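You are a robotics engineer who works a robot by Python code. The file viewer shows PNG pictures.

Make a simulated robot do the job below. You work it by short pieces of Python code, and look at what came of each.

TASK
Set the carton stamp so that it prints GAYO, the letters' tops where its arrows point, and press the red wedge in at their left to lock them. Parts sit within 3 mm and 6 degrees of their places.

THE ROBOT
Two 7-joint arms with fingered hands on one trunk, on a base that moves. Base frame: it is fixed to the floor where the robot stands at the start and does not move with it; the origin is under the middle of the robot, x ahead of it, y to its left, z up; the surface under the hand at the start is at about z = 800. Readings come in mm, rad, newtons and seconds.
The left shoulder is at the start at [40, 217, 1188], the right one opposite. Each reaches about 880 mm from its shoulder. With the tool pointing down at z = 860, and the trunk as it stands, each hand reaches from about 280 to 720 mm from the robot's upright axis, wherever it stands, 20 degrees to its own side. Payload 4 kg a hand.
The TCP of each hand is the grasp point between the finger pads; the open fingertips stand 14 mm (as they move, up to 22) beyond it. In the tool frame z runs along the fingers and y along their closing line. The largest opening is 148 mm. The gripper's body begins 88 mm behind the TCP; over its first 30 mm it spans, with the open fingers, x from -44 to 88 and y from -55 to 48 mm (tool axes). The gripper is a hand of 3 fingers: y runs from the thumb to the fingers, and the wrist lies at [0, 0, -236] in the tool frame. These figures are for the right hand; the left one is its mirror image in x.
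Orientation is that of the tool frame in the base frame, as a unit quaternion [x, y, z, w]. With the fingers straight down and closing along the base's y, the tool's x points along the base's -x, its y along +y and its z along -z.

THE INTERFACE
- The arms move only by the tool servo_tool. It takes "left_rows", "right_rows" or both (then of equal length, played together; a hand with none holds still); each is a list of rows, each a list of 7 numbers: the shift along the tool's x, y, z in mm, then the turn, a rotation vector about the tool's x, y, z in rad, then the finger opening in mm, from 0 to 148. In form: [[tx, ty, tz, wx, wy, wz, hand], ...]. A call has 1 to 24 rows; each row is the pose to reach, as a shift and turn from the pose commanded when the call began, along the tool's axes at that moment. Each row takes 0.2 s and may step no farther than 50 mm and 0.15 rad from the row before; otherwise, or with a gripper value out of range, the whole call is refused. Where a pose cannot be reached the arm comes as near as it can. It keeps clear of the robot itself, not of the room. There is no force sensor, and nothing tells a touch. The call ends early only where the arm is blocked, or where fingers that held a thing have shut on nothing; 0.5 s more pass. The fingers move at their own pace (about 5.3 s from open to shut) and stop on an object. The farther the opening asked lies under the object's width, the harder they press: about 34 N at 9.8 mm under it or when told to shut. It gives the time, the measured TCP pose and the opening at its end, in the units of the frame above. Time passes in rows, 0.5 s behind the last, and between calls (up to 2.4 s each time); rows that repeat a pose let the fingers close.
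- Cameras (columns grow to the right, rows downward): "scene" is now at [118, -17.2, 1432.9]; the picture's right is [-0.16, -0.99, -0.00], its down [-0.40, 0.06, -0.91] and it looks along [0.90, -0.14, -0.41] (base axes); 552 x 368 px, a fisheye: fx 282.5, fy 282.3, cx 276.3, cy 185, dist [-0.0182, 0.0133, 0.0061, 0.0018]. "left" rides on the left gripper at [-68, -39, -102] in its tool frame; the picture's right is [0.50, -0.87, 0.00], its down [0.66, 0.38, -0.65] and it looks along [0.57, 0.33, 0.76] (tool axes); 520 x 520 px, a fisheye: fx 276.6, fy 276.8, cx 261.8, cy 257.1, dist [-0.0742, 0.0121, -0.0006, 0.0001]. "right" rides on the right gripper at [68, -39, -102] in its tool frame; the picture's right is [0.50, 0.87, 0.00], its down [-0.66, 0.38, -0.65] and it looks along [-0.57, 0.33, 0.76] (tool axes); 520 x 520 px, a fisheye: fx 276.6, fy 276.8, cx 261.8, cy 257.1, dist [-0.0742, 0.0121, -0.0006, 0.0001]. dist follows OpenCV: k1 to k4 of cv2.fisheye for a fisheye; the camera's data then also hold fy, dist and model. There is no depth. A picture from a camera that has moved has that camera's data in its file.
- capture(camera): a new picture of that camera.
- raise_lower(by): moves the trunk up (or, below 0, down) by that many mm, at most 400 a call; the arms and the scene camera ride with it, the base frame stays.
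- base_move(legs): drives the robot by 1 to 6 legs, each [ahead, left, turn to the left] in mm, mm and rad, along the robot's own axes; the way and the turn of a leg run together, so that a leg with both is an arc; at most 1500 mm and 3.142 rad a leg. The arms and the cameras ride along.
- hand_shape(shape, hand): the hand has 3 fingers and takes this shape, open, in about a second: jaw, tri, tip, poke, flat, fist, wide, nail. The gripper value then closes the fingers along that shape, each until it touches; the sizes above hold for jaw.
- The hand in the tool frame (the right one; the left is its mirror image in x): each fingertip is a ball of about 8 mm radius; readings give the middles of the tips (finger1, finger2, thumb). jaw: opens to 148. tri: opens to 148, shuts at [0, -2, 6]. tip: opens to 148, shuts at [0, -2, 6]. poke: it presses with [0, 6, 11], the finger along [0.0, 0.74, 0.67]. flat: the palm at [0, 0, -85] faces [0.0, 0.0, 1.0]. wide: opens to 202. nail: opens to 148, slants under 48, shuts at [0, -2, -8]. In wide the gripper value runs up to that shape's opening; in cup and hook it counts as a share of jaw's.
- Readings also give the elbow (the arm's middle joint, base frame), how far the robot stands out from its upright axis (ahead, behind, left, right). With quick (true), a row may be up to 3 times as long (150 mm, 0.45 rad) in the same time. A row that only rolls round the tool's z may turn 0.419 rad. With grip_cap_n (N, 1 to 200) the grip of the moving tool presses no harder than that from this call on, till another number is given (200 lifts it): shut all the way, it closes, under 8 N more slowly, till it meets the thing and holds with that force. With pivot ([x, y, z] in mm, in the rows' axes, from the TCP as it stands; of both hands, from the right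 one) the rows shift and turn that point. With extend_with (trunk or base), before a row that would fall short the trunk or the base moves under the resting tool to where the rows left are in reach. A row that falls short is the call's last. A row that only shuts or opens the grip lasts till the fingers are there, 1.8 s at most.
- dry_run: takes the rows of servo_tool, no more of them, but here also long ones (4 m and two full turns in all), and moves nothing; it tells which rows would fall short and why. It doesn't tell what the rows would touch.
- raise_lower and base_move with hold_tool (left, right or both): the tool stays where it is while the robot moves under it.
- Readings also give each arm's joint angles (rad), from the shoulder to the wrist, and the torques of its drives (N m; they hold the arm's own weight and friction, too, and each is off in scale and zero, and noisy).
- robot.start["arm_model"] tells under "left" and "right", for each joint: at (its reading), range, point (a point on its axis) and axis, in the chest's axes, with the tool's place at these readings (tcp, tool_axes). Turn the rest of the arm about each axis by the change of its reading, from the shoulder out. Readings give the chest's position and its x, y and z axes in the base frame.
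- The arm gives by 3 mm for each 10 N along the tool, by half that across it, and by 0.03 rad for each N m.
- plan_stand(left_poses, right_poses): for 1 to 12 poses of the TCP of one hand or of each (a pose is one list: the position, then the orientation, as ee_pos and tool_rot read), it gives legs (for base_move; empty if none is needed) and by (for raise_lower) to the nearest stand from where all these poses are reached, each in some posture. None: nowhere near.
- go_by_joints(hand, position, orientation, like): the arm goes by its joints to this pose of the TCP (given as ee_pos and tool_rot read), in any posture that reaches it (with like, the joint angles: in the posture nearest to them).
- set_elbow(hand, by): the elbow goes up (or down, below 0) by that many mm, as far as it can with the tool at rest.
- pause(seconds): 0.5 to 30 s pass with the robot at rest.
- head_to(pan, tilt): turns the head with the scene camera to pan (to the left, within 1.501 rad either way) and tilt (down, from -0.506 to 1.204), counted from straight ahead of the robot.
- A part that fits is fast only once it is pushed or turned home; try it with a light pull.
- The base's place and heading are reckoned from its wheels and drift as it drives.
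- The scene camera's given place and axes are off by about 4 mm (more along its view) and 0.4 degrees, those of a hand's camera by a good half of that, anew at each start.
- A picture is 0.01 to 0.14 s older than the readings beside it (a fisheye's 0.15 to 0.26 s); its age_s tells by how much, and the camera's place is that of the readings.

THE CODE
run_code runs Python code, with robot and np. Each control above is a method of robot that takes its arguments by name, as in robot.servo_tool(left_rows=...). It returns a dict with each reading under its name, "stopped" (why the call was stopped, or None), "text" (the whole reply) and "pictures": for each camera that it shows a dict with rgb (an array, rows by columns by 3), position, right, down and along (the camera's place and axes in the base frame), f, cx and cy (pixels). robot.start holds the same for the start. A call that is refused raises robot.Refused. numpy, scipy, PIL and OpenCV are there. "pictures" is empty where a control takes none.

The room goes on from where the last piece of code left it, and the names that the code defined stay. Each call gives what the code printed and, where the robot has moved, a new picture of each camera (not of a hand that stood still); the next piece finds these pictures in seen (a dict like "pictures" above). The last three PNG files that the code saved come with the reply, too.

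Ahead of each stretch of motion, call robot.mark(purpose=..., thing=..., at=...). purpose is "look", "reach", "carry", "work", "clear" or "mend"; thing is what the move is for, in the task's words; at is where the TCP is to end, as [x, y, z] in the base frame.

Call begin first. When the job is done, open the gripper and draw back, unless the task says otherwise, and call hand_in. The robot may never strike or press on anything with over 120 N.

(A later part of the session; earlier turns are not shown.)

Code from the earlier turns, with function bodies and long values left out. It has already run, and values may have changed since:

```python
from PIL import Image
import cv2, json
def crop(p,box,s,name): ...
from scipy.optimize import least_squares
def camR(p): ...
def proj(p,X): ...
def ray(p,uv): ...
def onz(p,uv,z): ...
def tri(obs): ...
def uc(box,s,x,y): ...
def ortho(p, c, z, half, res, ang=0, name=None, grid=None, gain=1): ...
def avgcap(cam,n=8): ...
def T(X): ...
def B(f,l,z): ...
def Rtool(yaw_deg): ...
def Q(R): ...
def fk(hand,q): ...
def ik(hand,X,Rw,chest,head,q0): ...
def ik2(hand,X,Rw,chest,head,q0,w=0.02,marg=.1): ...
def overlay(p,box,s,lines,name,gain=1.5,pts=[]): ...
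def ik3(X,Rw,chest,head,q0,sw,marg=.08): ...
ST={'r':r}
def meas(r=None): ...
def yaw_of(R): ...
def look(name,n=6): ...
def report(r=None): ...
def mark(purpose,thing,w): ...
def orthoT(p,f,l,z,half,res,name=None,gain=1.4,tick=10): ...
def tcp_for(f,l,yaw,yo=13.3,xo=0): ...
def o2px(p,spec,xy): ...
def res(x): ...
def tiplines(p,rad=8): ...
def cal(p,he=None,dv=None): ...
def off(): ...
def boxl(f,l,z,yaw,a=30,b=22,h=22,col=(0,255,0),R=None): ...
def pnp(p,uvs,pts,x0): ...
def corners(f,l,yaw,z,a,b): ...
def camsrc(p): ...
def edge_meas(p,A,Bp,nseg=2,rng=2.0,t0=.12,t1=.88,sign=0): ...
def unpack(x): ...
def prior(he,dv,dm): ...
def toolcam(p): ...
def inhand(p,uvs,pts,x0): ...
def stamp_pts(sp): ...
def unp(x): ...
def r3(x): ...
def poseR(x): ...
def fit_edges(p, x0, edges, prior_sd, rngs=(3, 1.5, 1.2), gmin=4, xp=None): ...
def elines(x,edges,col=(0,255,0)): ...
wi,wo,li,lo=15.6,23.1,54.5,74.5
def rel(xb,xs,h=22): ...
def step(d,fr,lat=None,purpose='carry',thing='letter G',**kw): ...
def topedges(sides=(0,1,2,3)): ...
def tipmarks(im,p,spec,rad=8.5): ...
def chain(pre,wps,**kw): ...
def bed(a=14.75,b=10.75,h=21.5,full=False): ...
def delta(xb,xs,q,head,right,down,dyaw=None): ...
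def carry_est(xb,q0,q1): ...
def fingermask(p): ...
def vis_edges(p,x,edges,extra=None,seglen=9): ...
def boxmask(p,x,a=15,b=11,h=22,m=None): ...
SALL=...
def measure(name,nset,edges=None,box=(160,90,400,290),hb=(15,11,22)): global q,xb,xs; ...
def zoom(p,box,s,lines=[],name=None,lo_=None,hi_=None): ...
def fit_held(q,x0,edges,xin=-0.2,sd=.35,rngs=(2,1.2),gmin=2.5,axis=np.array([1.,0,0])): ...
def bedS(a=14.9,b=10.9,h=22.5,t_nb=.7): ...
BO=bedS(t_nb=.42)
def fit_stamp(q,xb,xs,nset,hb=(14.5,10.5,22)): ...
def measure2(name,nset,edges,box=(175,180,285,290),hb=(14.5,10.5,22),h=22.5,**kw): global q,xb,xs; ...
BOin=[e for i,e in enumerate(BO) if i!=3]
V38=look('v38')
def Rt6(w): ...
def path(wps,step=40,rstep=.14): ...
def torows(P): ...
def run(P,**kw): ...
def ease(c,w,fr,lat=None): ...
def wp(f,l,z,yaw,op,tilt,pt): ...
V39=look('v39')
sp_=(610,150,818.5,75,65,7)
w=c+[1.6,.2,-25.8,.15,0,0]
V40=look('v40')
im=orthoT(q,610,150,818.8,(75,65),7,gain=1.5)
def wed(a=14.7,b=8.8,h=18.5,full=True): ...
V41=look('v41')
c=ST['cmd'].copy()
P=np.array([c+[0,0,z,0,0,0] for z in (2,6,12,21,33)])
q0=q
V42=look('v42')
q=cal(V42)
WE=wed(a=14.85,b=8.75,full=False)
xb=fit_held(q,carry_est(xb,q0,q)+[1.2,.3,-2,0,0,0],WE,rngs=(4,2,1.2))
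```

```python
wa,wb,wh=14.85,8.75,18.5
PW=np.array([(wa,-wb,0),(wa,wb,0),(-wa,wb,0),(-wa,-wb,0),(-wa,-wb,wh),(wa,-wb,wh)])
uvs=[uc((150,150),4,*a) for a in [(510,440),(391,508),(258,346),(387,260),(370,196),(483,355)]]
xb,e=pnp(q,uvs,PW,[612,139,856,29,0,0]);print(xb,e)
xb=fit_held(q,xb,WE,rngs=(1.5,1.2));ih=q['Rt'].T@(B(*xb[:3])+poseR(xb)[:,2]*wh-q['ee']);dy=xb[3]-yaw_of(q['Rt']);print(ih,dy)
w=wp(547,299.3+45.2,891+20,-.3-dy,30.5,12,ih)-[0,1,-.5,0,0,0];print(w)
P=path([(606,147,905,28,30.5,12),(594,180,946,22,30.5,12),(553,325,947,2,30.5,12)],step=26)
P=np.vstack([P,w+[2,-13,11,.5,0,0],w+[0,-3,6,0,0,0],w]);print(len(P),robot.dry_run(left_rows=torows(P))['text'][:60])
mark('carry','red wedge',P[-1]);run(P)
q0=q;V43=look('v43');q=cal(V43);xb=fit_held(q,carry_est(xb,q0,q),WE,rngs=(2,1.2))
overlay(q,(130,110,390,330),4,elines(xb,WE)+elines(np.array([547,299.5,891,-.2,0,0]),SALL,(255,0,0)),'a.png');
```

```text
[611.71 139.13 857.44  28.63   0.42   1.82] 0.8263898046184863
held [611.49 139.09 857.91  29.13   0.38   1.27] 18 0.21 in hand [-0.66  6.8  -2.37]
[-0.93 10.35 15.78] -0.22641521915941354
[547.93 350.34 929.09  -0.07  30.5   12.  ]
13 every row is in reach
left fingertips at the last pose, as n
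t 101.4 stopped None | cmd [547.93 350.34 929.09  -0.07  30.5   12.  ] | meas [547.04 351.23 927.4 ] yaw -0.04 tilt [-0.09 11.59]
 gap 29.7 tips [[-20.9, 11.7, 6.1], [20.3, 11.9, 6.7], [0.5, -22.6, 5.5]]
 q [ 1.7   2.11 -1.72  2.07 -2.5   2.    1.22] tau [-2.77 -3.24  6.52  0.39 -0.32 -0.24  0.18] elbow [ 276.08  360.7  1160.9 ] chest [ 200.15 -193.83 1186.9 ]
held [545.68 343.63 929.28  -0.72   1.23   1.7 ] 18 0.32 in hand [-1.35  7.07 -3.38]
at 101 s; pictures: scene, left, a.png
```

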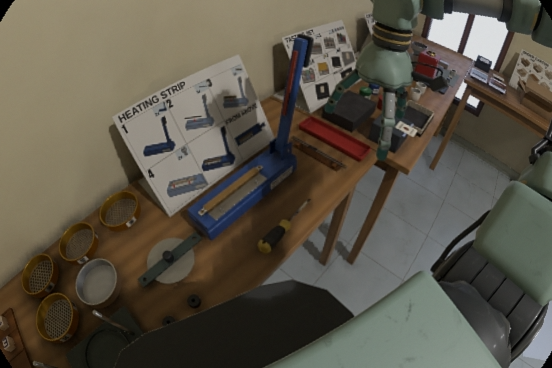

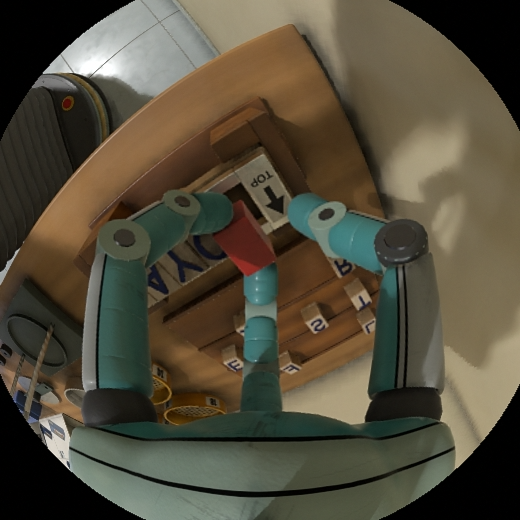

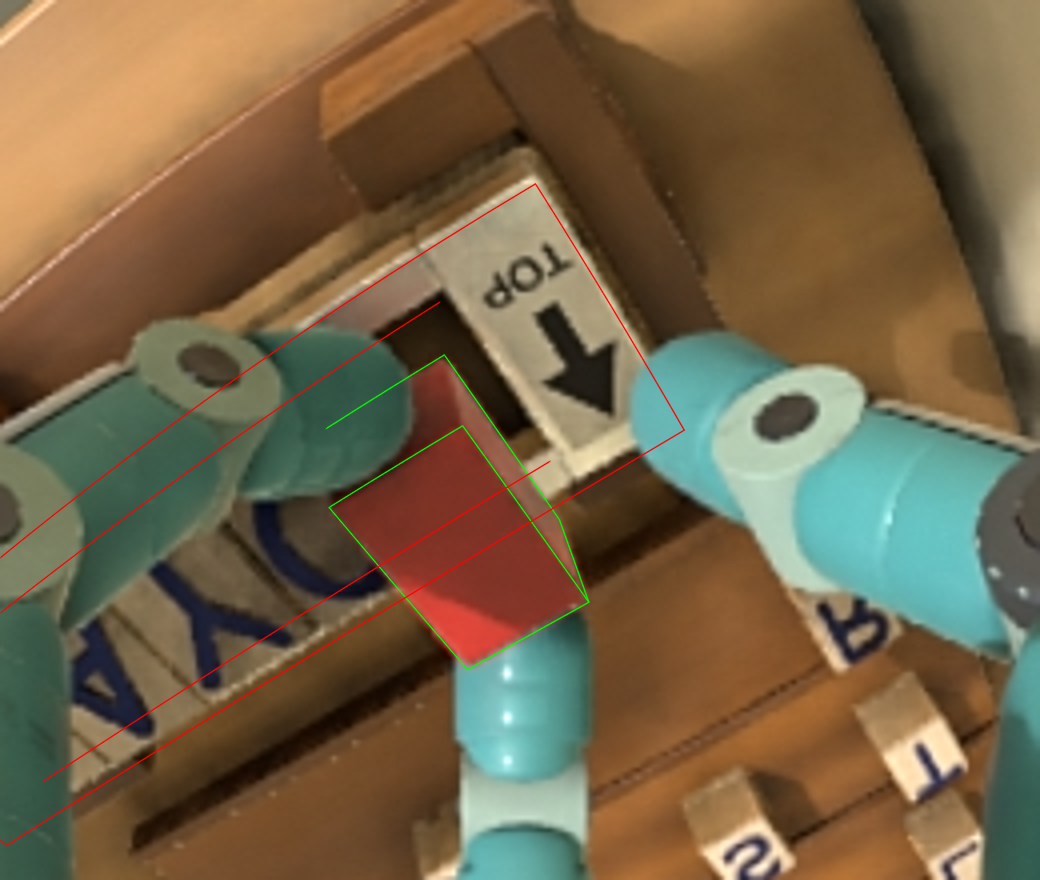

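```python
SL=[((wo,-lo,0),(wo,-20,0)),((-wo,-lo,0),(-wo,-20,0)),((wi,-li,0),(wi,-35,0)),((-wi,-li,0),(-wi,-35,0)),((wo,-lo,0),(-wo,-lo,0)),((wi,-li,0),(-wi,-li,0))]
def fit_stamp(q,xb,xs,nset,hb=(14.5,8.3,18.5)):
    m=boxmask(q,xb,*hb) if xb is not None else np.zeros((520,520),np.uint8)
    m=boxmask(q,xs+np.array([0,-li+44,13,0,0,0]),15,44,13,m)
    for cx_,cy_ in [(181,202),(329,214)]: cv2.circle(m,(cx_,cy_),22,1,-1)
    se=vis_edges(q,xs,SL,m,3.5);x,n,e=fit_edges(q,xs,se,[2,2,1.5,.15,.2,.2],(4,2,1.2),xp=[546.7,299.8,891,-.2,0,0]);print('stamp',x,n,round(e,2));return x,se
xs,se=fit_stamp(q,xb,np.array([546,299.6,891,-.2,0,0]),4);rel(xb,xs,wh)
q38=cal(V38);x38,_=fit_stamp(q38,None,np.array([547,299.8,891,-.2,0,0]),4)
xo=fit_edges(q38,[547,322.5,904.3,0,0,0],BOin,[1,2,1,1,.3,.3],(2,1.2),gmin=2)[0];rel(xo,x38,22.5)
box=(190,150,300,285)
Image.fromarray(np.hstack([zoom(q,box,6),zoom(q,box,6,elines(xb,WE)+elines(xs,SL,(255,0,0)))])).save('a.png')
Image.fromarray(np.hstack([zoom(q38,(200,120,320,250),5),zoom(q38,(200,120,320,250),5,elines(xo,BO)+elines(x38,SL,(255,0,0)))])).save('b.png')
```

```text
stamp [546.66 300.61 887.94  -0.13  -0.04  -0.19] 29 0.18
in stamp axes (head,right,down): top [ -0.94 -42.99 -41.37] bottom [ -1.55 -43.4  -22.89] yaw -0.59 roll 1.28 pitch 1.89
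stamp [547.5  299.65 889.83  -0.08  -0.04  -0.5 ] 46 0.3
in stamp axes (head,right,down): top [  0.18 -23.07 -13.32] bottom [ -0.06 -22.98   9.18] yaw 0.02 roll -0.23 pitch 0.59
at 101 s; pictures: a.png, b.png
```

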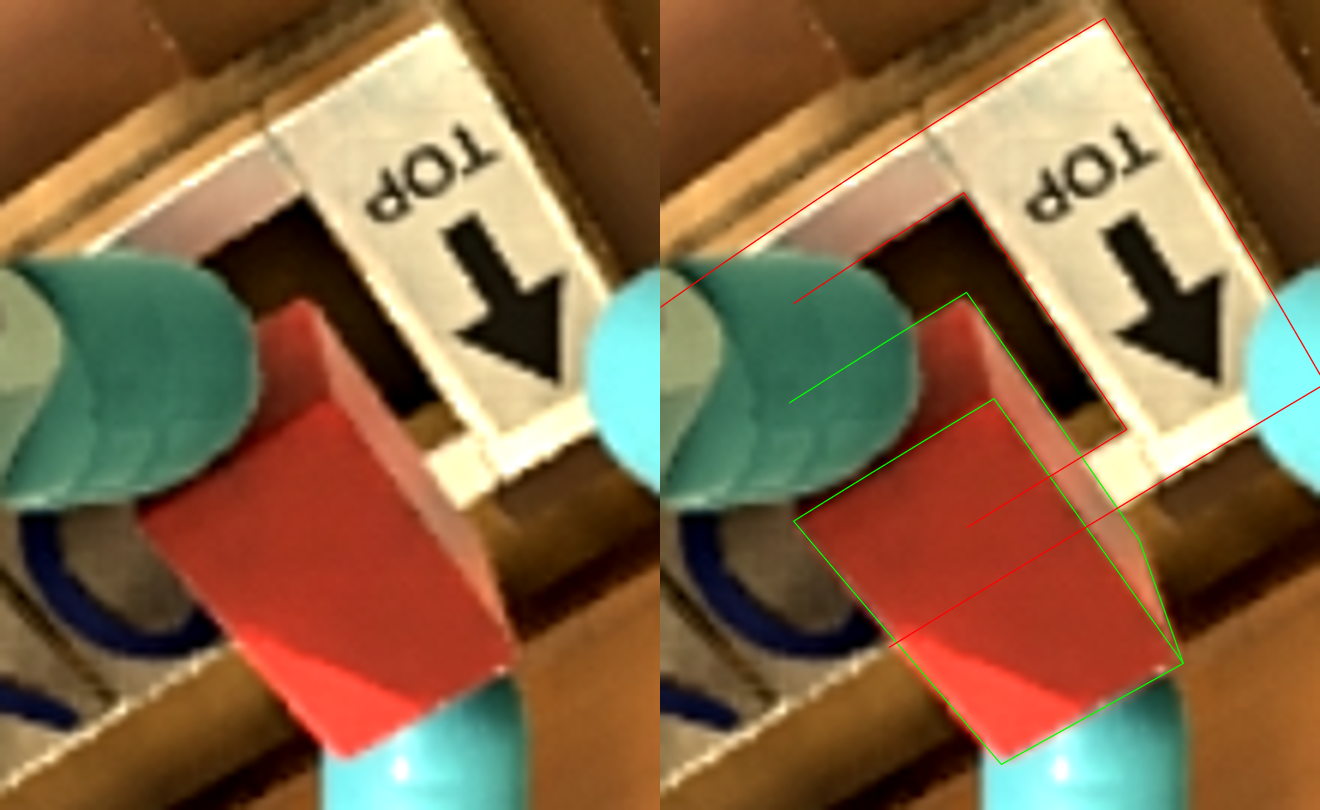

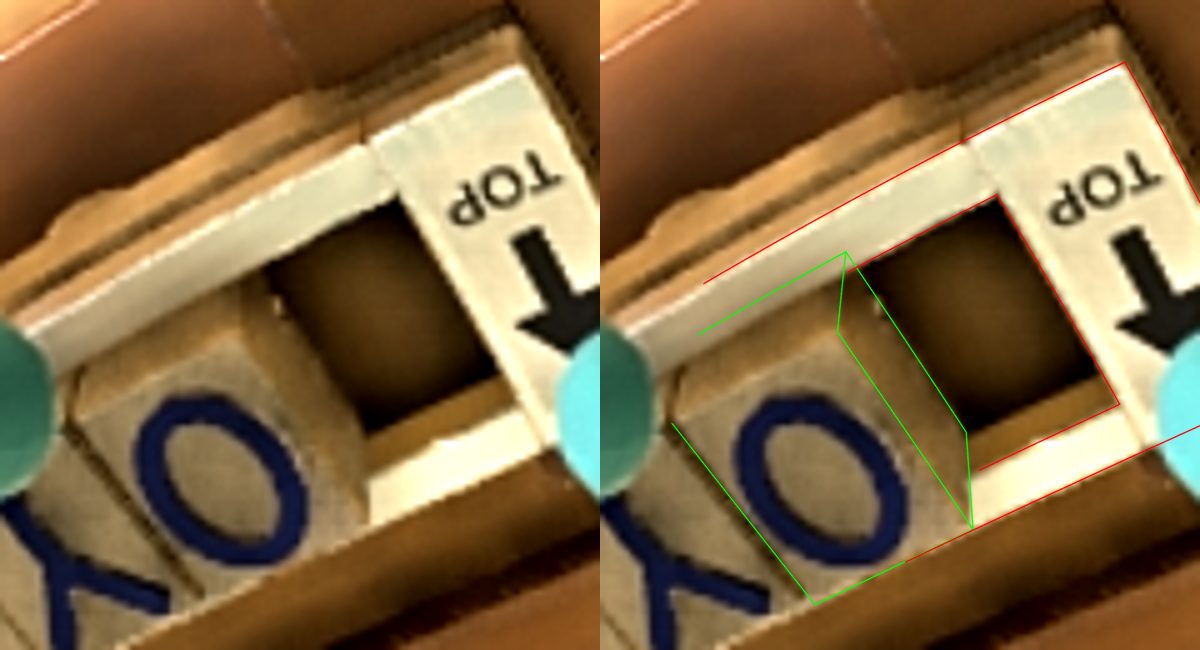

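```python
step([0.2,1.1,-16.5,0.5,0,0],[.18,.38,.56,.72,.87,1],.18,thing='red wedge')
WE=wed(a=15,b=8.85,h=18.5,full=False)
measure2('v44',4,WE,box=(190,160,300,285),hb=(14.5,8.3,18.5),h=18.5)
```

```text
t 103.1 stopped None | cmd [548.13 351.44 912.59   0.43  30.5   12.  ] | meas [547.56 351.85 910.8 ] yaw -0.15 tilt [-0.01 11.73]
 gap 29.0 tips [[-20.9, 11.7, 6.1], [20.2, 12.3, 6.4], [0.5, -22.6, 5.5]]
 q [ 1.72  2.11 -1.78  2.06 -2.51  1.95  1.24] tau [-2.79 -2.68  6.69  0.87 -0.27 -0.21  0.16] elbow [ 273.5   356.86 1157.8 ] chest [ 200.15 -193.83 1186.9 ]
held [546.05 344.27 911.8   -1.05   3.52   1.67] 18 0.48 in hand [-1.5   7.21 -2.53]
stamp [547.73 299.03 888.69   0.66  -0.07  -0.11] 20 0.42
in stamp axes (head,right,down): top [ -1.12 -45.23 -23.17] bottom [ -1.68 -46.39  -4.72] yaw -1.70 roll 3.59 pitch 1.78
at 103 s; pictures: scene, left, a.png, b.png
```

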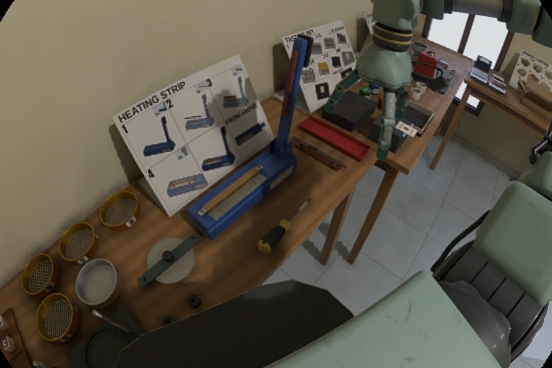

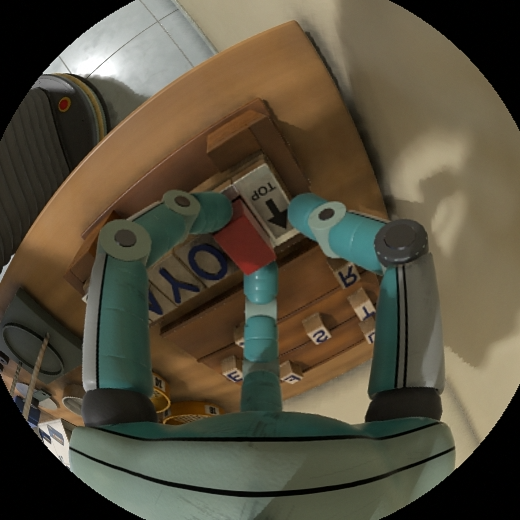

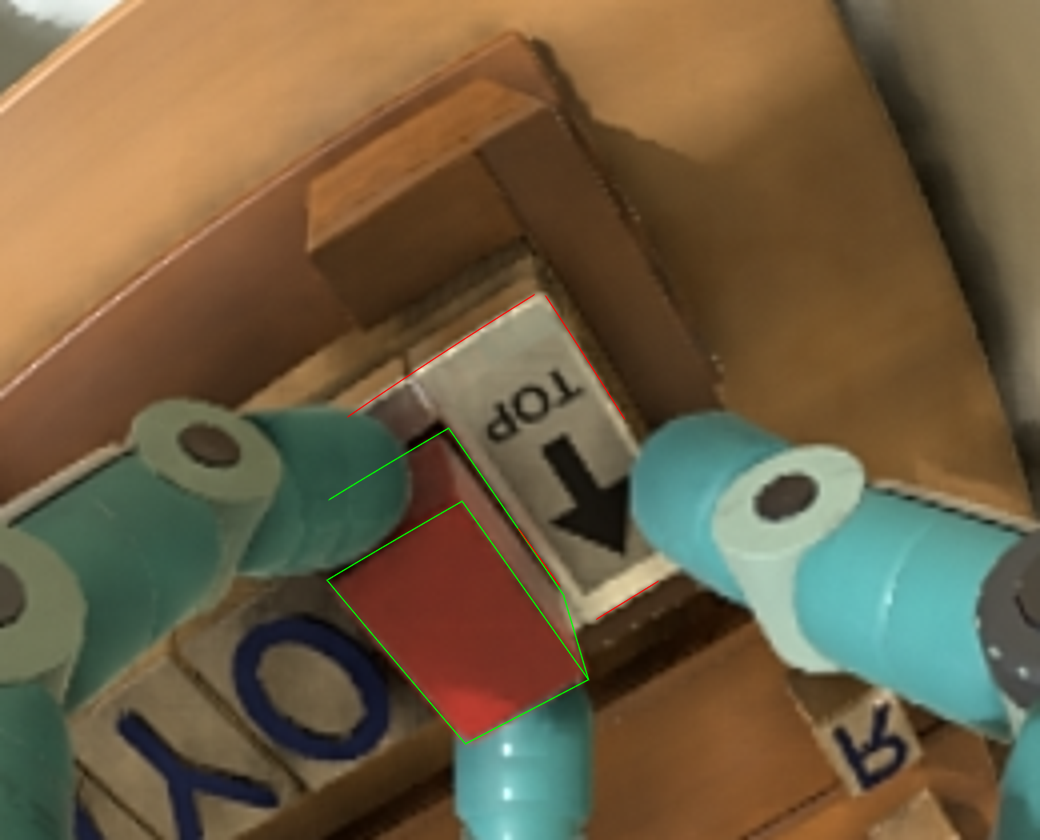

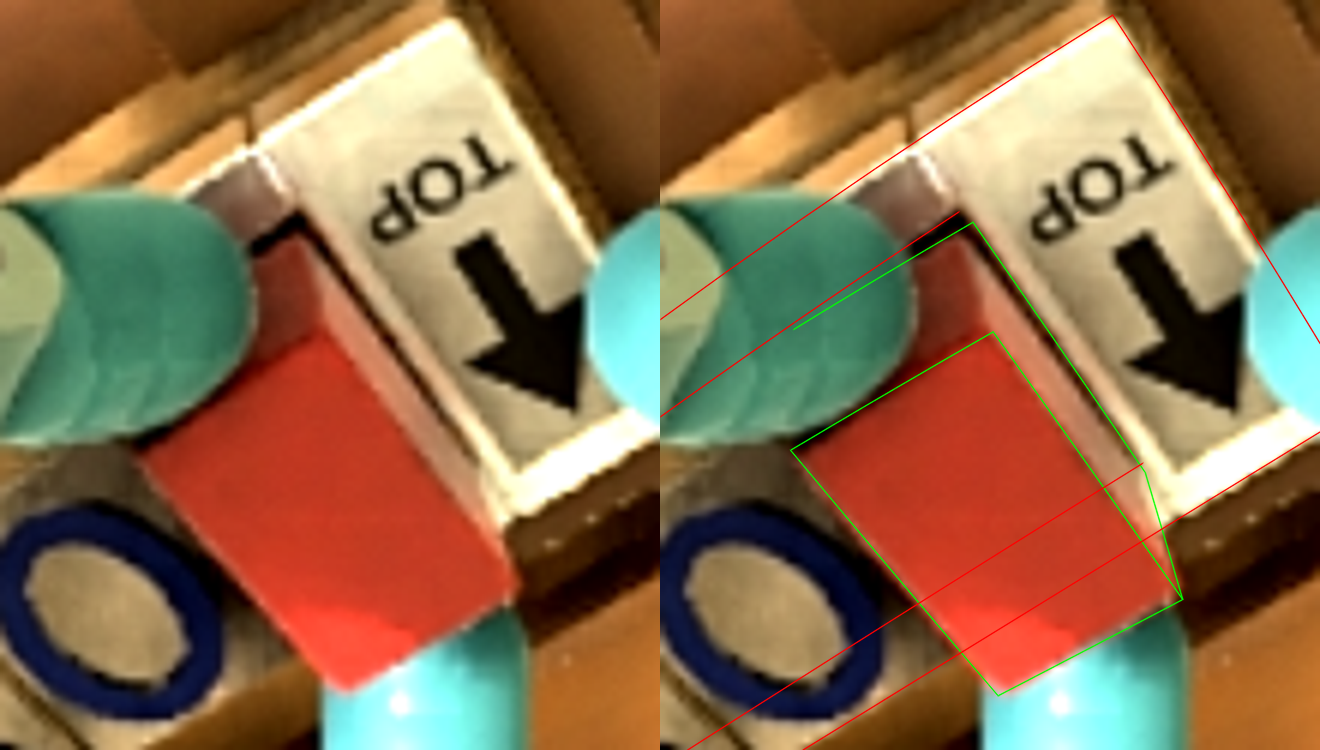

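```python
bz=(190,160);U=lambda L_:[uc(bz,6,*a) for a in L_]
for wa,wb,wh in [(14.7,8.65,18),(14.85,8.75,18.5),(15,8.85,18.5),(15,8.85,18)]:
    PW=np.array([(wa,-wb,0),(wa,wb,0),(-wa,wb,0),(-wa,-wb,0),(-wa,-wb,wh),(wa,-wb,wh)])
    x,e=pnp(q,U([(521,590),(342,698),(135,454),(329,331),(303,231),(479,467)]),PW,xb);print(x,round(e,2),q['Rt'].T@(B(*x[:3])-q['ee']))
    if wa==14.85: xb1=x
se=[((-wo,-lo,0),(-wo,-45,0),.05,.95,5),((wo,-lo,0),(wo,-55,0),.15,.92,4),((-wo,-lo,0),(wo,-lo,0),.03,.55,5),((-wi,-li,0),(wi,-li,0),.05,.6,3),((-wi,-li,0),(-wi,-50,0),.2,.95,1)]
xs,n,e=fit_edges(q,[547.3,299.3,889.2,-.1,0,0],se,[2,2,1.5,.3,.2,.2],(1.5,1.2),xp=[547,299.6,890,-.2,0,0]);print(xs,n,e)
xb=xb1;rel(xb,xs,18.5)
WE=wed(a=14.85,b=8.75,h=18.5,full=False);box=(190,160,300,285)
Image.fromarray(np.hstack([zoom(q,box,6,hi_=200),zoom(q,box,6,elines(xb,WE)+elines(xs,SL,(255,0,0)),hi_=200)])).save('a.png');print(T(q['position']))
```

```text
[545.74 344.55 912.23   0.04   1.23   1.81] 0.75 [-1.8   6.85 -2.89]
[546.63 344.2  910.79   0.1    1.21   1.42] 0.69 [-0.91  7.49 -1.55]
[547.22 343.97 909.82   0.08   1.2    1.62] 0.72 [-0.32  7.91 -0.65]
[546.92 344.1  910.3    0.     1.22   2.21] 0.81 [-0.62  7.69 -1.1 ]
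[546.96 298.92 888.72   0.01  -0.    -0.28] 17 0.31563695998398406
in stamp axes (head,right,down): top [ -0.22 -45.28 -22.07] bottom [ -0.77 -45.67  -3.59] yaw 0.09 roll 1.21 pitch 1.70
[ 479.91  369.92 1019.04]
at 103 s; pictures: a.png
```

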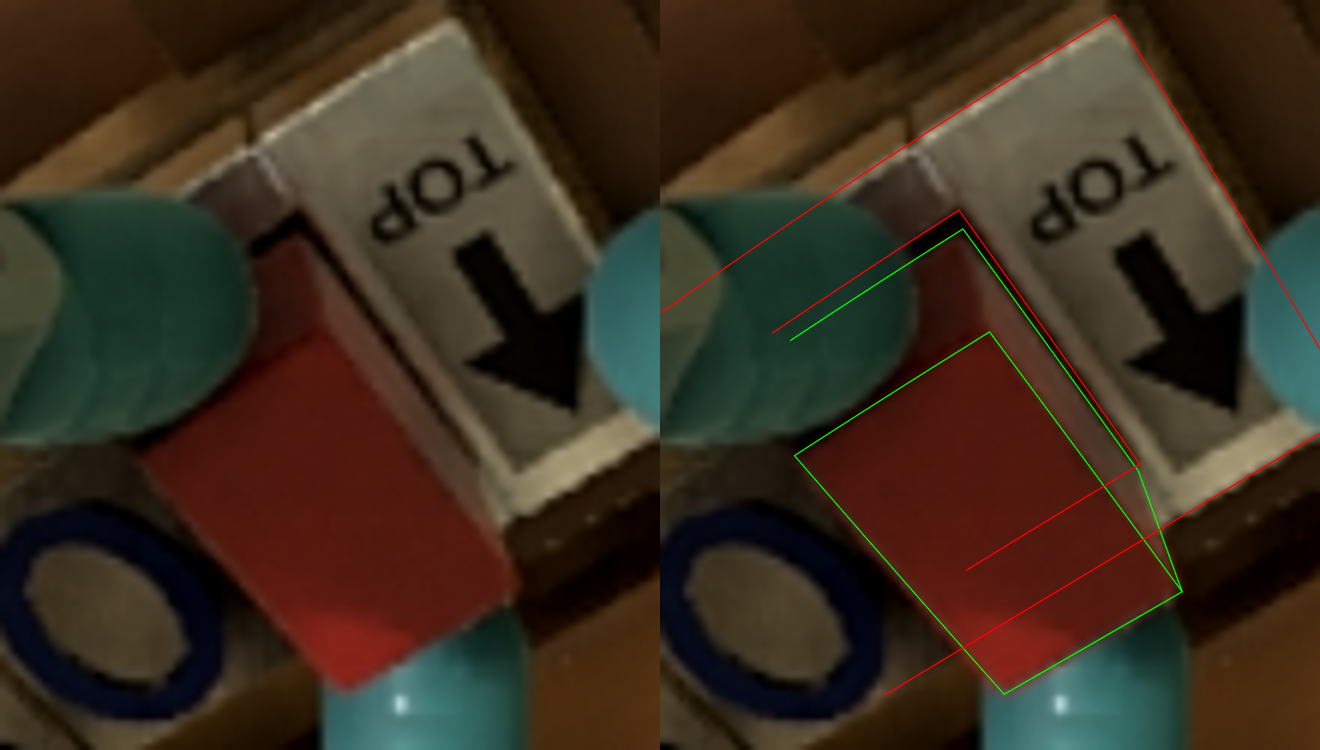

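```python
step([0.35,-1.4,-5.2,0,0,0],[.1,.3,.55,.8,1],.1,thing='red wedge')
def redp(p):
    p2=dict(p);im=np.asarray(p['rgb'],float);r=np.clip((im[...,0]-1.5*im[...,1])/(im[...,0]+8),0,.25)*600;p2['rgb']=np.stack([r]*3,-1);return p2
def measure3(name,edges,box=(190,160,300,285),sd=.8,xin=-.7):
    global q,xb,xs
    q0=q;V=look(name,10);q=cal(V)
    xb=fit_held(q,carry_est(xb,q0,q),edges,xin=xin,sd=sd,rngs=(1.5,1.2))
    se=[((-wo,-lo,0),(-wo,-45,0),.05,.95,5),((wo,-lo,0),(wo,-55,0),.15,.92,4),((-wo,-lo,0),(wo,-lo,0),.03,.5,5)]
    xs,n,e=fit_edges(q,xs,se,[2,2,1.2,.3,.2,.2],(4,2,1.2),xp=[547,299.6,889.5,-.2,0,0]);print('stamp',xs,n,e);rel(xb,xs,18.5)
    Image.fromarray(np.hstack([zoom(q,box,6,hi_=150),zoom(q,box,6,elines(xb,WE)+elines(xs,SL,(255,0,0)),hi_=150)])).save('a.png')
WEin=[e for i,e in enumerate(WE) if i not in (4,5)]
measure3('v45',WEin)
```

```text
t 104.5 stopped None | cmd [548.48 350.04 907.39   0.43  30.5   12.  ] | meas [548.6  349.67 908.8 ] yaw -0.04 tilt [-0.02 11.73]
 gap 30.5 tips [[-19.9, 11.5, 5.8], [20.5, 11.5, 4.5], [0.5, -22.6, 5.5]]
 q [ 1.73  2.11 -1.8   2.06 -2.51  1.94  1.26] tau [-3.28 -4.12  6.9   1.16 -0.18 -0.4   0.13] elbow [ 278.25  359.97 1154.8 ] chest [ 199.94 -193.89 1186.9 ]
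held [546.66 342.51 912.05  -0.66  -0.74  -2.78] 11 0.11 in hand [-1.94  6.35 -4.65]
stamp [546.28 299.32 887.59  -0.29  -0.01   0.04] 13 0.09288720571784852
in stamp axes (head,right,down): top [  0.14 -43.19 -24.47] bottom [  1.05 -42.96  -5.99] yaw -0.37 roll -0.72 pitch -2.81
at 105 s; pictures: scene, left, a.png
```

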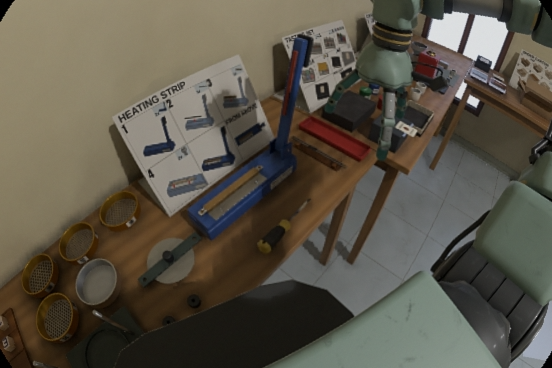

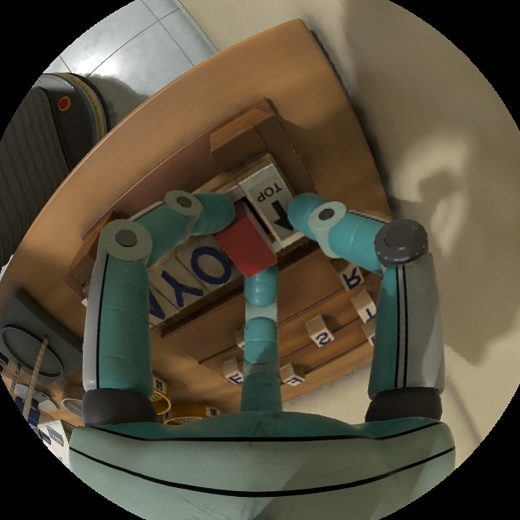

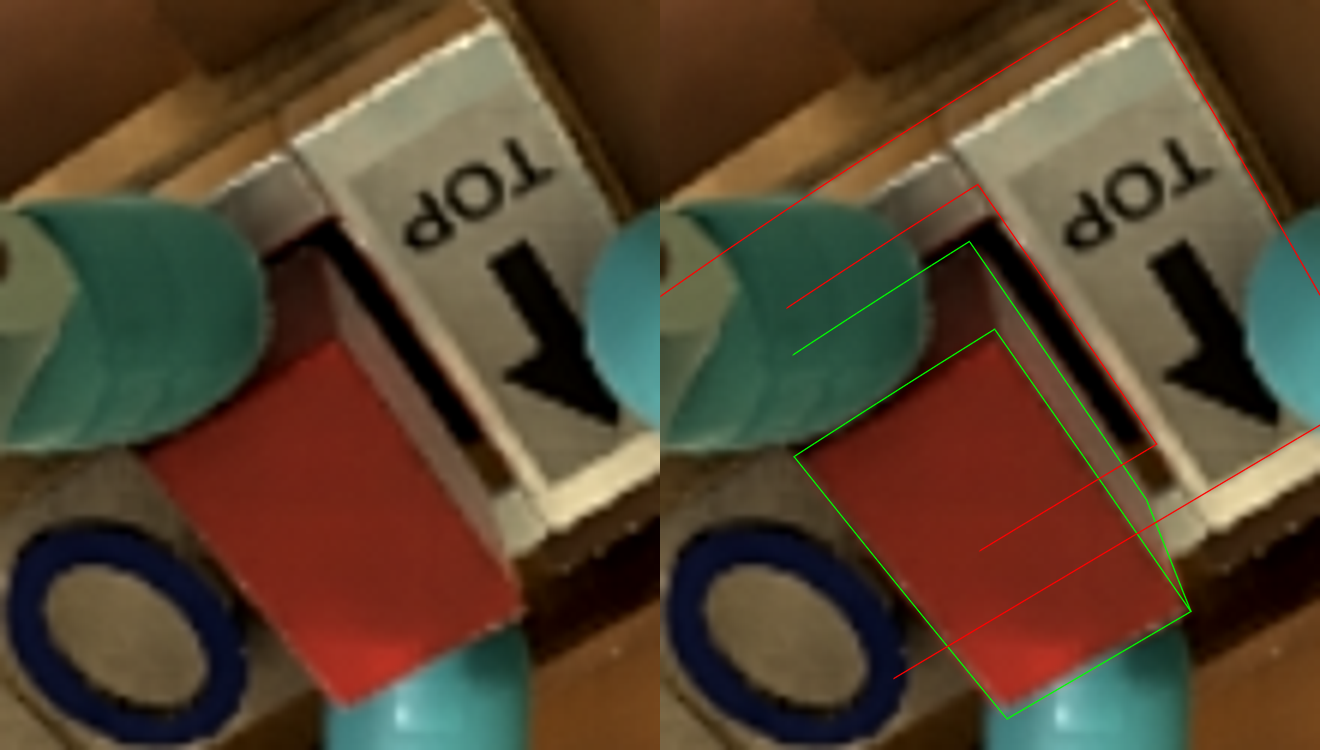

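```python
wa,wb,wh=14.92,8.8,18.5
PW=np.array([(wa,-wb,0),(wa,wb,0),(-wa,wb,0),(-wa,-wb,0),(-wa,-wb,wh),(wa,-wb,wh)]);WE=wed(wa,wb,wh,False)
xb,e=pnp(q,U([(527,610),(346,714),(139,456),(337,336),(312,242),(485,494)]),PW,xb);print(xb,e,q['Rt'].T@(B(*xb[:3])-q['ee']))
xs,n,e=fit_edges(q,[547.6,299.6,889.3,-.1,0,0],se,[2,2,1.5,.3,.2,.2],(2,1.2),xp=[547,299.6,890,-.2,0,0]);print(xs,n,e);rel(xb,xs,18.5)
Image.fromarray(np.hstack([zoom(q,box,6,hi_=100),zoom(q,box,6,elines(xb,WE)+elines(xs,SL,(255,0,0)),hi_=150)])).save('a.png')
```

```text
[548.07 342.04 909.88  -0.95   0.26  -1.46] 0.32265043056833065 [-0.52  7.25 -2.62]
[546.95 299.26 889.85  -0.26   0.03  -0.1 ] 11 0.250264468307374
in stamp axes (head,right,down): top [  0.97 -42.8  -20.  ] bottom [  1.41 -42.88  -1.5 ] yaw -0.70 roll 0.23 pitch -1.36
at 105 s; pictures: a.png
```

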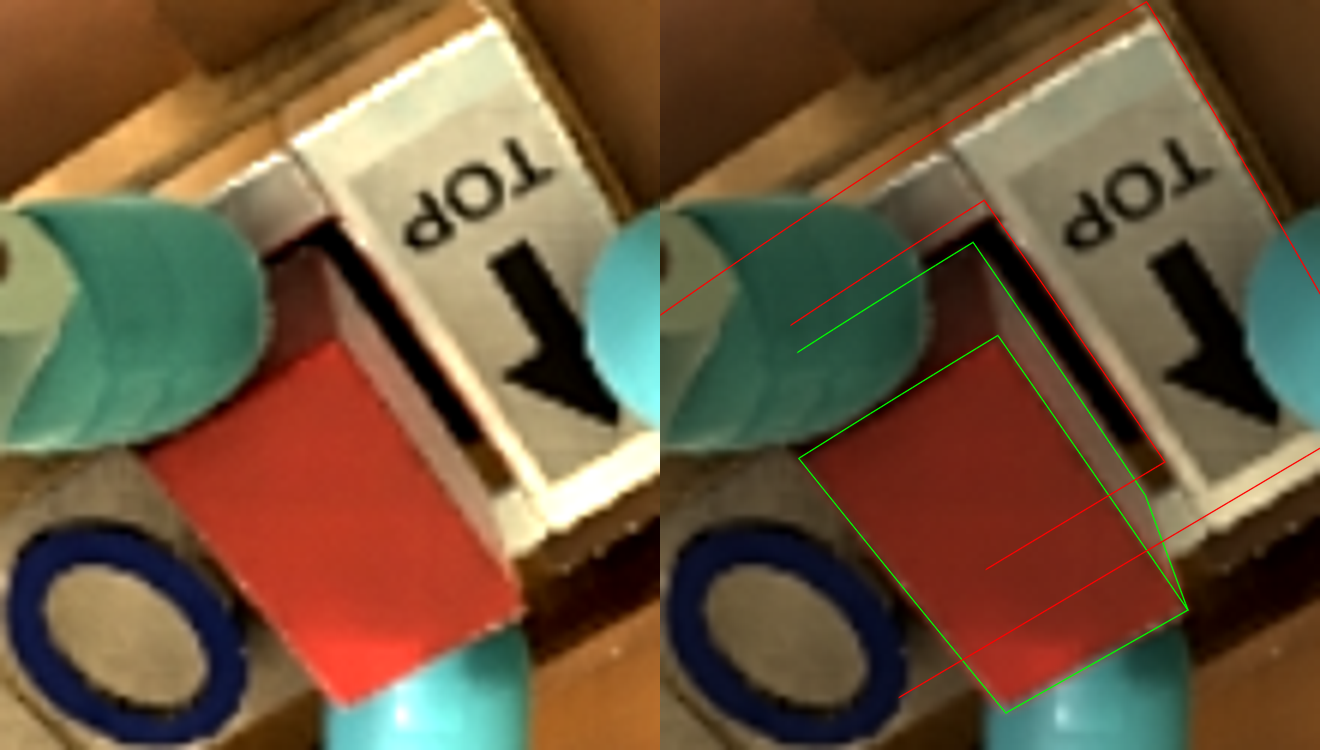

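```python
PS=np.array([(-wo,-lo,0),(-wi,-li,0),(wi,-li,0),(wo,-li,0),(-wo,-li,0)])
def stamp_manual(q,uvs,pts=PS):
    xp=np.array([547,299.6,890.3,-.2,0,0])
    rs=lambda x:np.r_[((proj(q,B(*x[:3])+pts@poseR(x).T)-uvs)/.4).ravel(),(x-xp)/[2,2,1.5,.3,.2,.2]]
    s=least_squares(rs,xp);print('stamp corners',s.x,np.abs(s.fun[:-6]).max()*.4);return s.x
xs=stamp_manual(q,U([(494,19),(337,215),(516,482),(552,533),(290,145)]))
xs,n,e=fit_edges(q,xs,se,[2,2,1.5,.3,.2,.2],(1.5,1.2),xp=[547,299.6,890,-.2,0,0]);print(xs,n,e);rel(xb,xs,18.5)
Image.fromarray(zoom(q,box,6,elines(xb,WE)+elines(xs,SL,(255,0,0)),hi_=150)).save('a.png')
```

```text
stamp corners [548.38 299.34 890.93  -0.28  -0.01  -0.1 ] 0.771578192972413
[547.93 299.25 891.3   -0.25   0.06  -0.48] 17 0.2991969432315169
in stamp axes (head,right,down): top [  0.11 -42.81 -18.53] bottom [  0.43 -42.88  -0.04] yaw -0.71 roll 0.20 pitch -0.98
at 105 s; pictures: a.png
```

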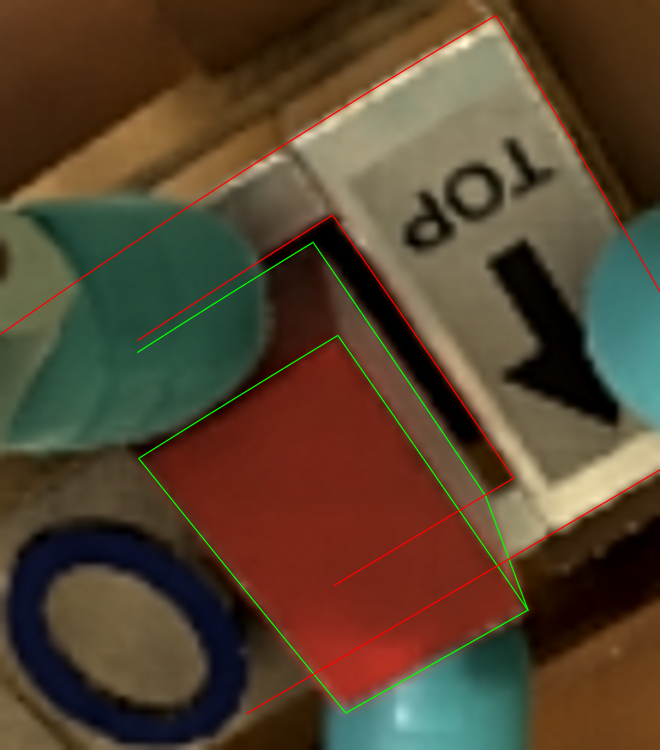

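```python
c=ST['cmd'].copy()
P=np.array([c+[-.9,1.2,1.6,.6,0,0],c+[-.9,1.2,.8,.6,0,0],c+[-.9,1.2,-.6,.6,0,0]])
mark('carry','red wedge',P[-1]);run(P)
V46=look('v46',10);q0=q;q=cal(V46)
Image.fromarray(np.hstack([zoom(q,box,6,hi_=110),zoom(q0,box,6,hi_=110)])).save('a.png')
```

```text
t 105.3 stopped None | cmd [547.58 351.24 906.79   1.03  30.5   12.  ] | meas [548.17 351.18 906.8 ] yaw 0.95 tilt [-0.33 11.65]
 gap 29.7 tips [[-19.9, 11.5, 5.8], [21.3, 12.3, 5.7], [0.5, -22.6, 5.5]]
 q [ 1.73  2.11 -1.8   2.06 -2.51  1.94  1.27] tau [-3.07 -3.47  5.98  0.08 -0.32 -0.3   0.14] elbow [ 275.52  359.24 1154.3 ] chest [ 199.99 -194.25 1186.9 ]
at 105 s; pictures: scene, a.png
```

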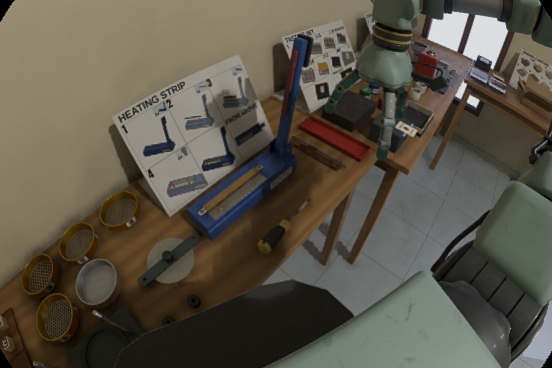

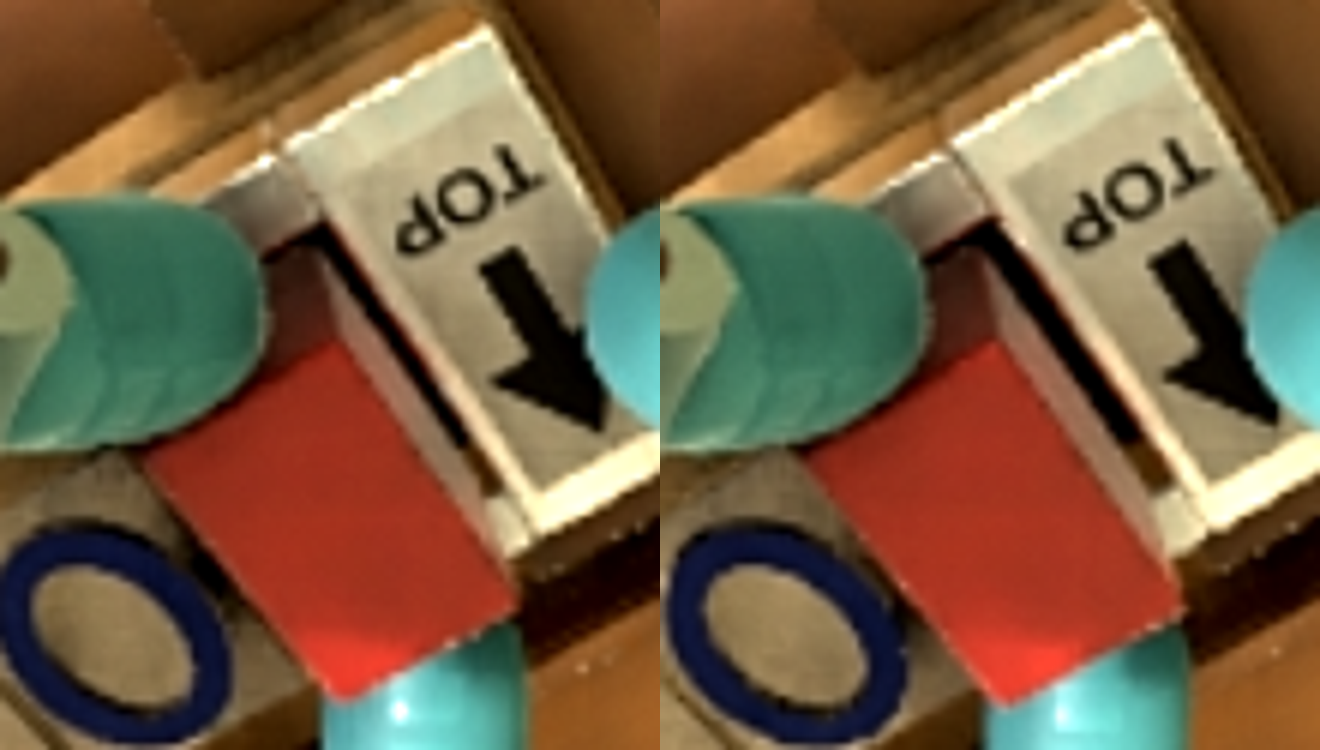

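```python
xb,e=pnp(q,U([(522,603),(342,708),(138,457),(337,336),(313,243)]),PW[:5],xb);print(xb,e,q['Rt'].T@(B(*xb[:3])-q['ee']))
xs=stamp_manual(q,U([(485,22),(326,218),(504,490),(540,540),(279,149)]));rel(xb,xs,18.5)
step([-0.3,0.2,-2.5,0,0,0],[.5,1],.5,thing='red wedge')
V47=look('v47',10);q0=q;q=cal(V47)
Image.fromarray(np.hstack([zoom(q,box,6,hi_=110),zoom(q0,box,6,hi_=110)])).save('a.png')
```

```text
[548.55 343.15 906.16  -0.12   0.33  -0.88] 0.45587504351180996 [ 0.25  8.   -1.01]
stamp corners [547.45 299.79 889.95   0.    -0.04  -0.09] 0.9763571716475212
in stamp axes (head,right,down): top [  1.12 -43.35 -16.24] bottom [  1.38 -43.47   2.26] yaw -0.12 roll 0.37 pitch -0.78
t 106.2 stopped None | cmd [547.28 351.44 904.29   1.03  30.5   12.  ] | meas [549.26 350.28 907.3 ] yaw 0.91 tilt [ 0.07 11.56]
 gap 29.6 tips [[-22.1, 10.9, 6.2], [20.0, 10.5, 5.8], [0.5, -22.6, 5.5]]
 q [ 1.76  2.12 -1.82  2.06 -2.53  1.96  1.25] tau [-4.08 -2.34  4.24  0.03 -0.29  0.1   0.13] elbow [ 272.13  359.26 1150.2 ] chest [ 200.56 -194.14 1188.  ]
at 106 s; pictures: scene, a.png
```

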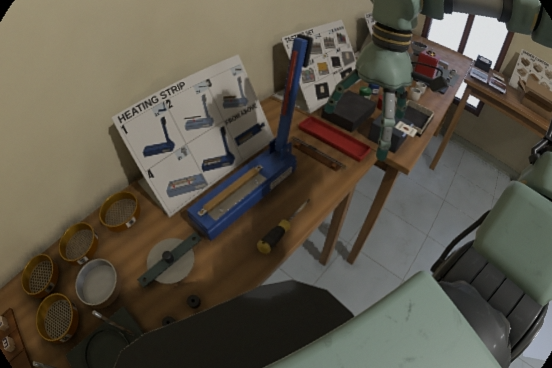

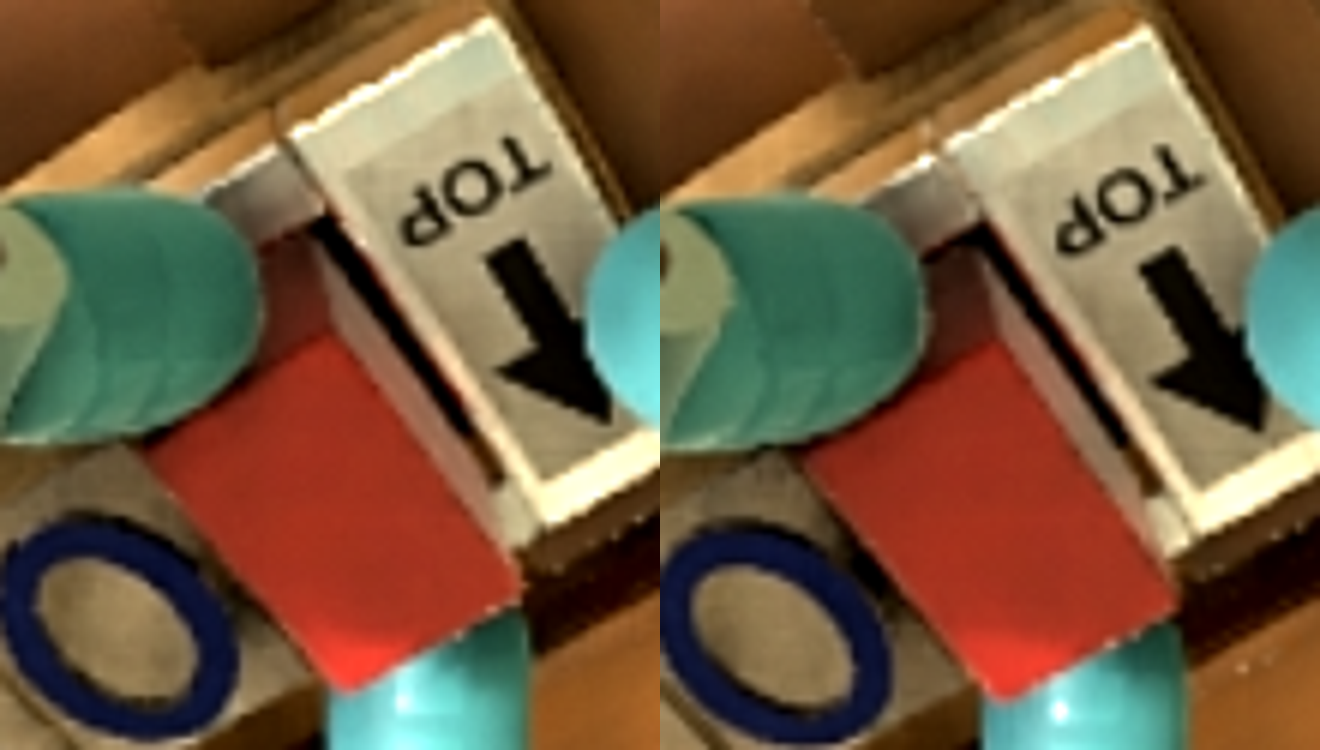

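```python
xb,e=pnp(q,U([(526,592),(346,699),(137,449),(331,329)]),PW[:4],xb);print(xb,e,q['Rt'].T@(B(*xb[:3])-q['ee']))
xs=stamp_manual(q,U([(490,13),(331,212),(508,481),(545,532),(287,137)]));rel(xb,xs,18.5)
bx=(225,185,290,260)
Image.fromarray(np.hstack([zoom(q,bx,10,hi_=90),zoom(q,bx,10,elines(xs,SL,(0,255,255)),hi_=90)])).save('a.png')
```

```text
[548.97 342.67 906.57   1.1    0.73  -1.04] 0.33211470316919645 [-0.41  7.6  -0.83]
stamp corners [548.2  299.65 890.3   -0.06  -0.05  -0.12] 1.197023718831474
in stamp axes (head,right,down): top [  0.76 -43.   -16.3 ] bottom [  1.06 -43.26   2.19] yaw 1.16 roll 0.78 pitch -0.93
at 106 s; pictures: a.png
```

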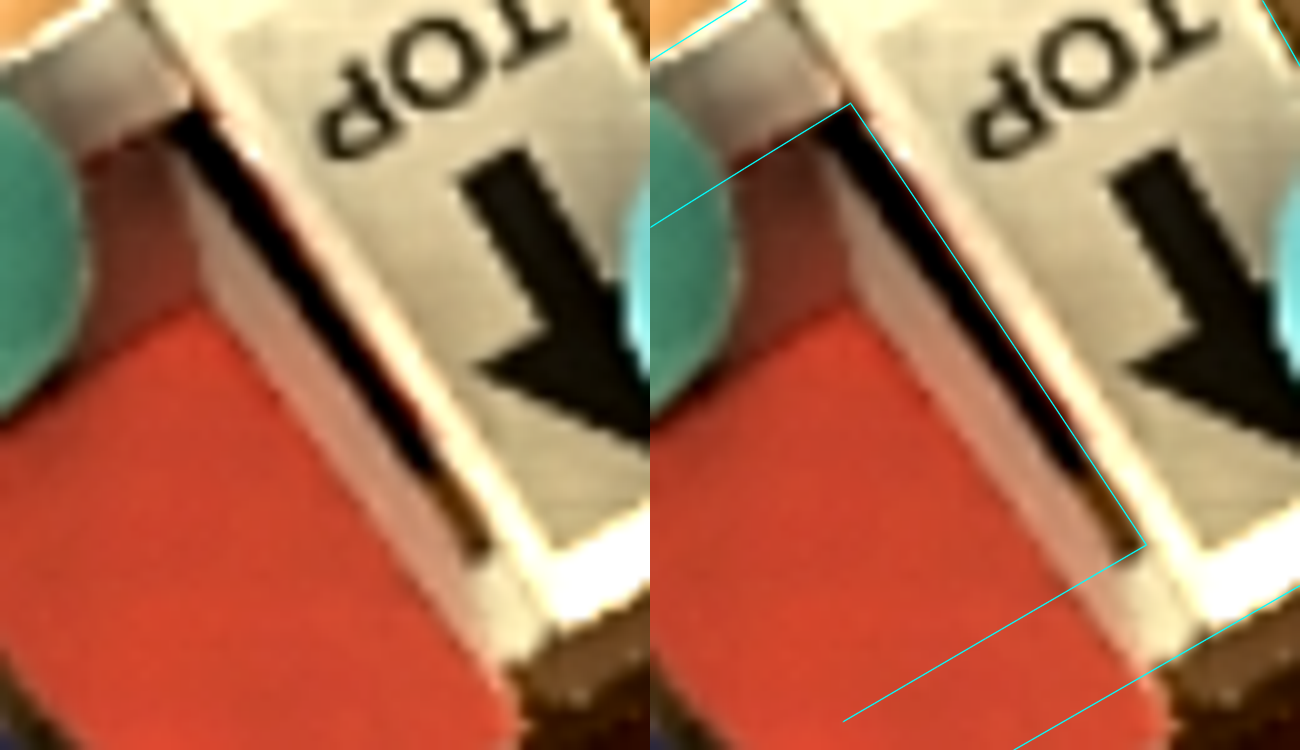

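```python
c=ST['cmd'].copy()
P=np.array([c+[0.3,0.4,3.2,0,0,0],c+[0.3,0.4,3.2,0,19,0],c+[0.3,0.4,7,0,19,0],c+[0.3,0,13,0,19,-1],c+[0.3,-.5,21,0,19,-4],c+[0.3,-1,27,-.5,19,-8],c+[0.3,-2,30,-1,19,-12]])
mark('clear','red wedge',P[-1]);run(P)
V48=look('v48',10);q=cal(V48)
zoom(q,(150,120,340,310),6,name='a.png',hi_=150);
```

```text
t 108.5 stopped None | cmd [547.58 349.44 934.29   0.03  49.5    0.  ] | meas [546.99 350.1  934.2 ] yaw -0.05 tilt [-0.11 -0.04]
 gap 48.5 tips [[-28.0, 16.4, 6.0], [28.2, 17.0, 5.8], [0.2, -32.5, 6.0]]
 q [ 1.75  2.13 -1.69  1.92 -2.31  2.01  1.04] tau [-3.42 -3.35  7.33  0.54  0.01 -0.02  0.12] elbow [ 265.25  357.59 1155.9 ] chest [ 201.06 -192.46 1187.8 ]
at 108 s; pictures: scene, left, a.png
```

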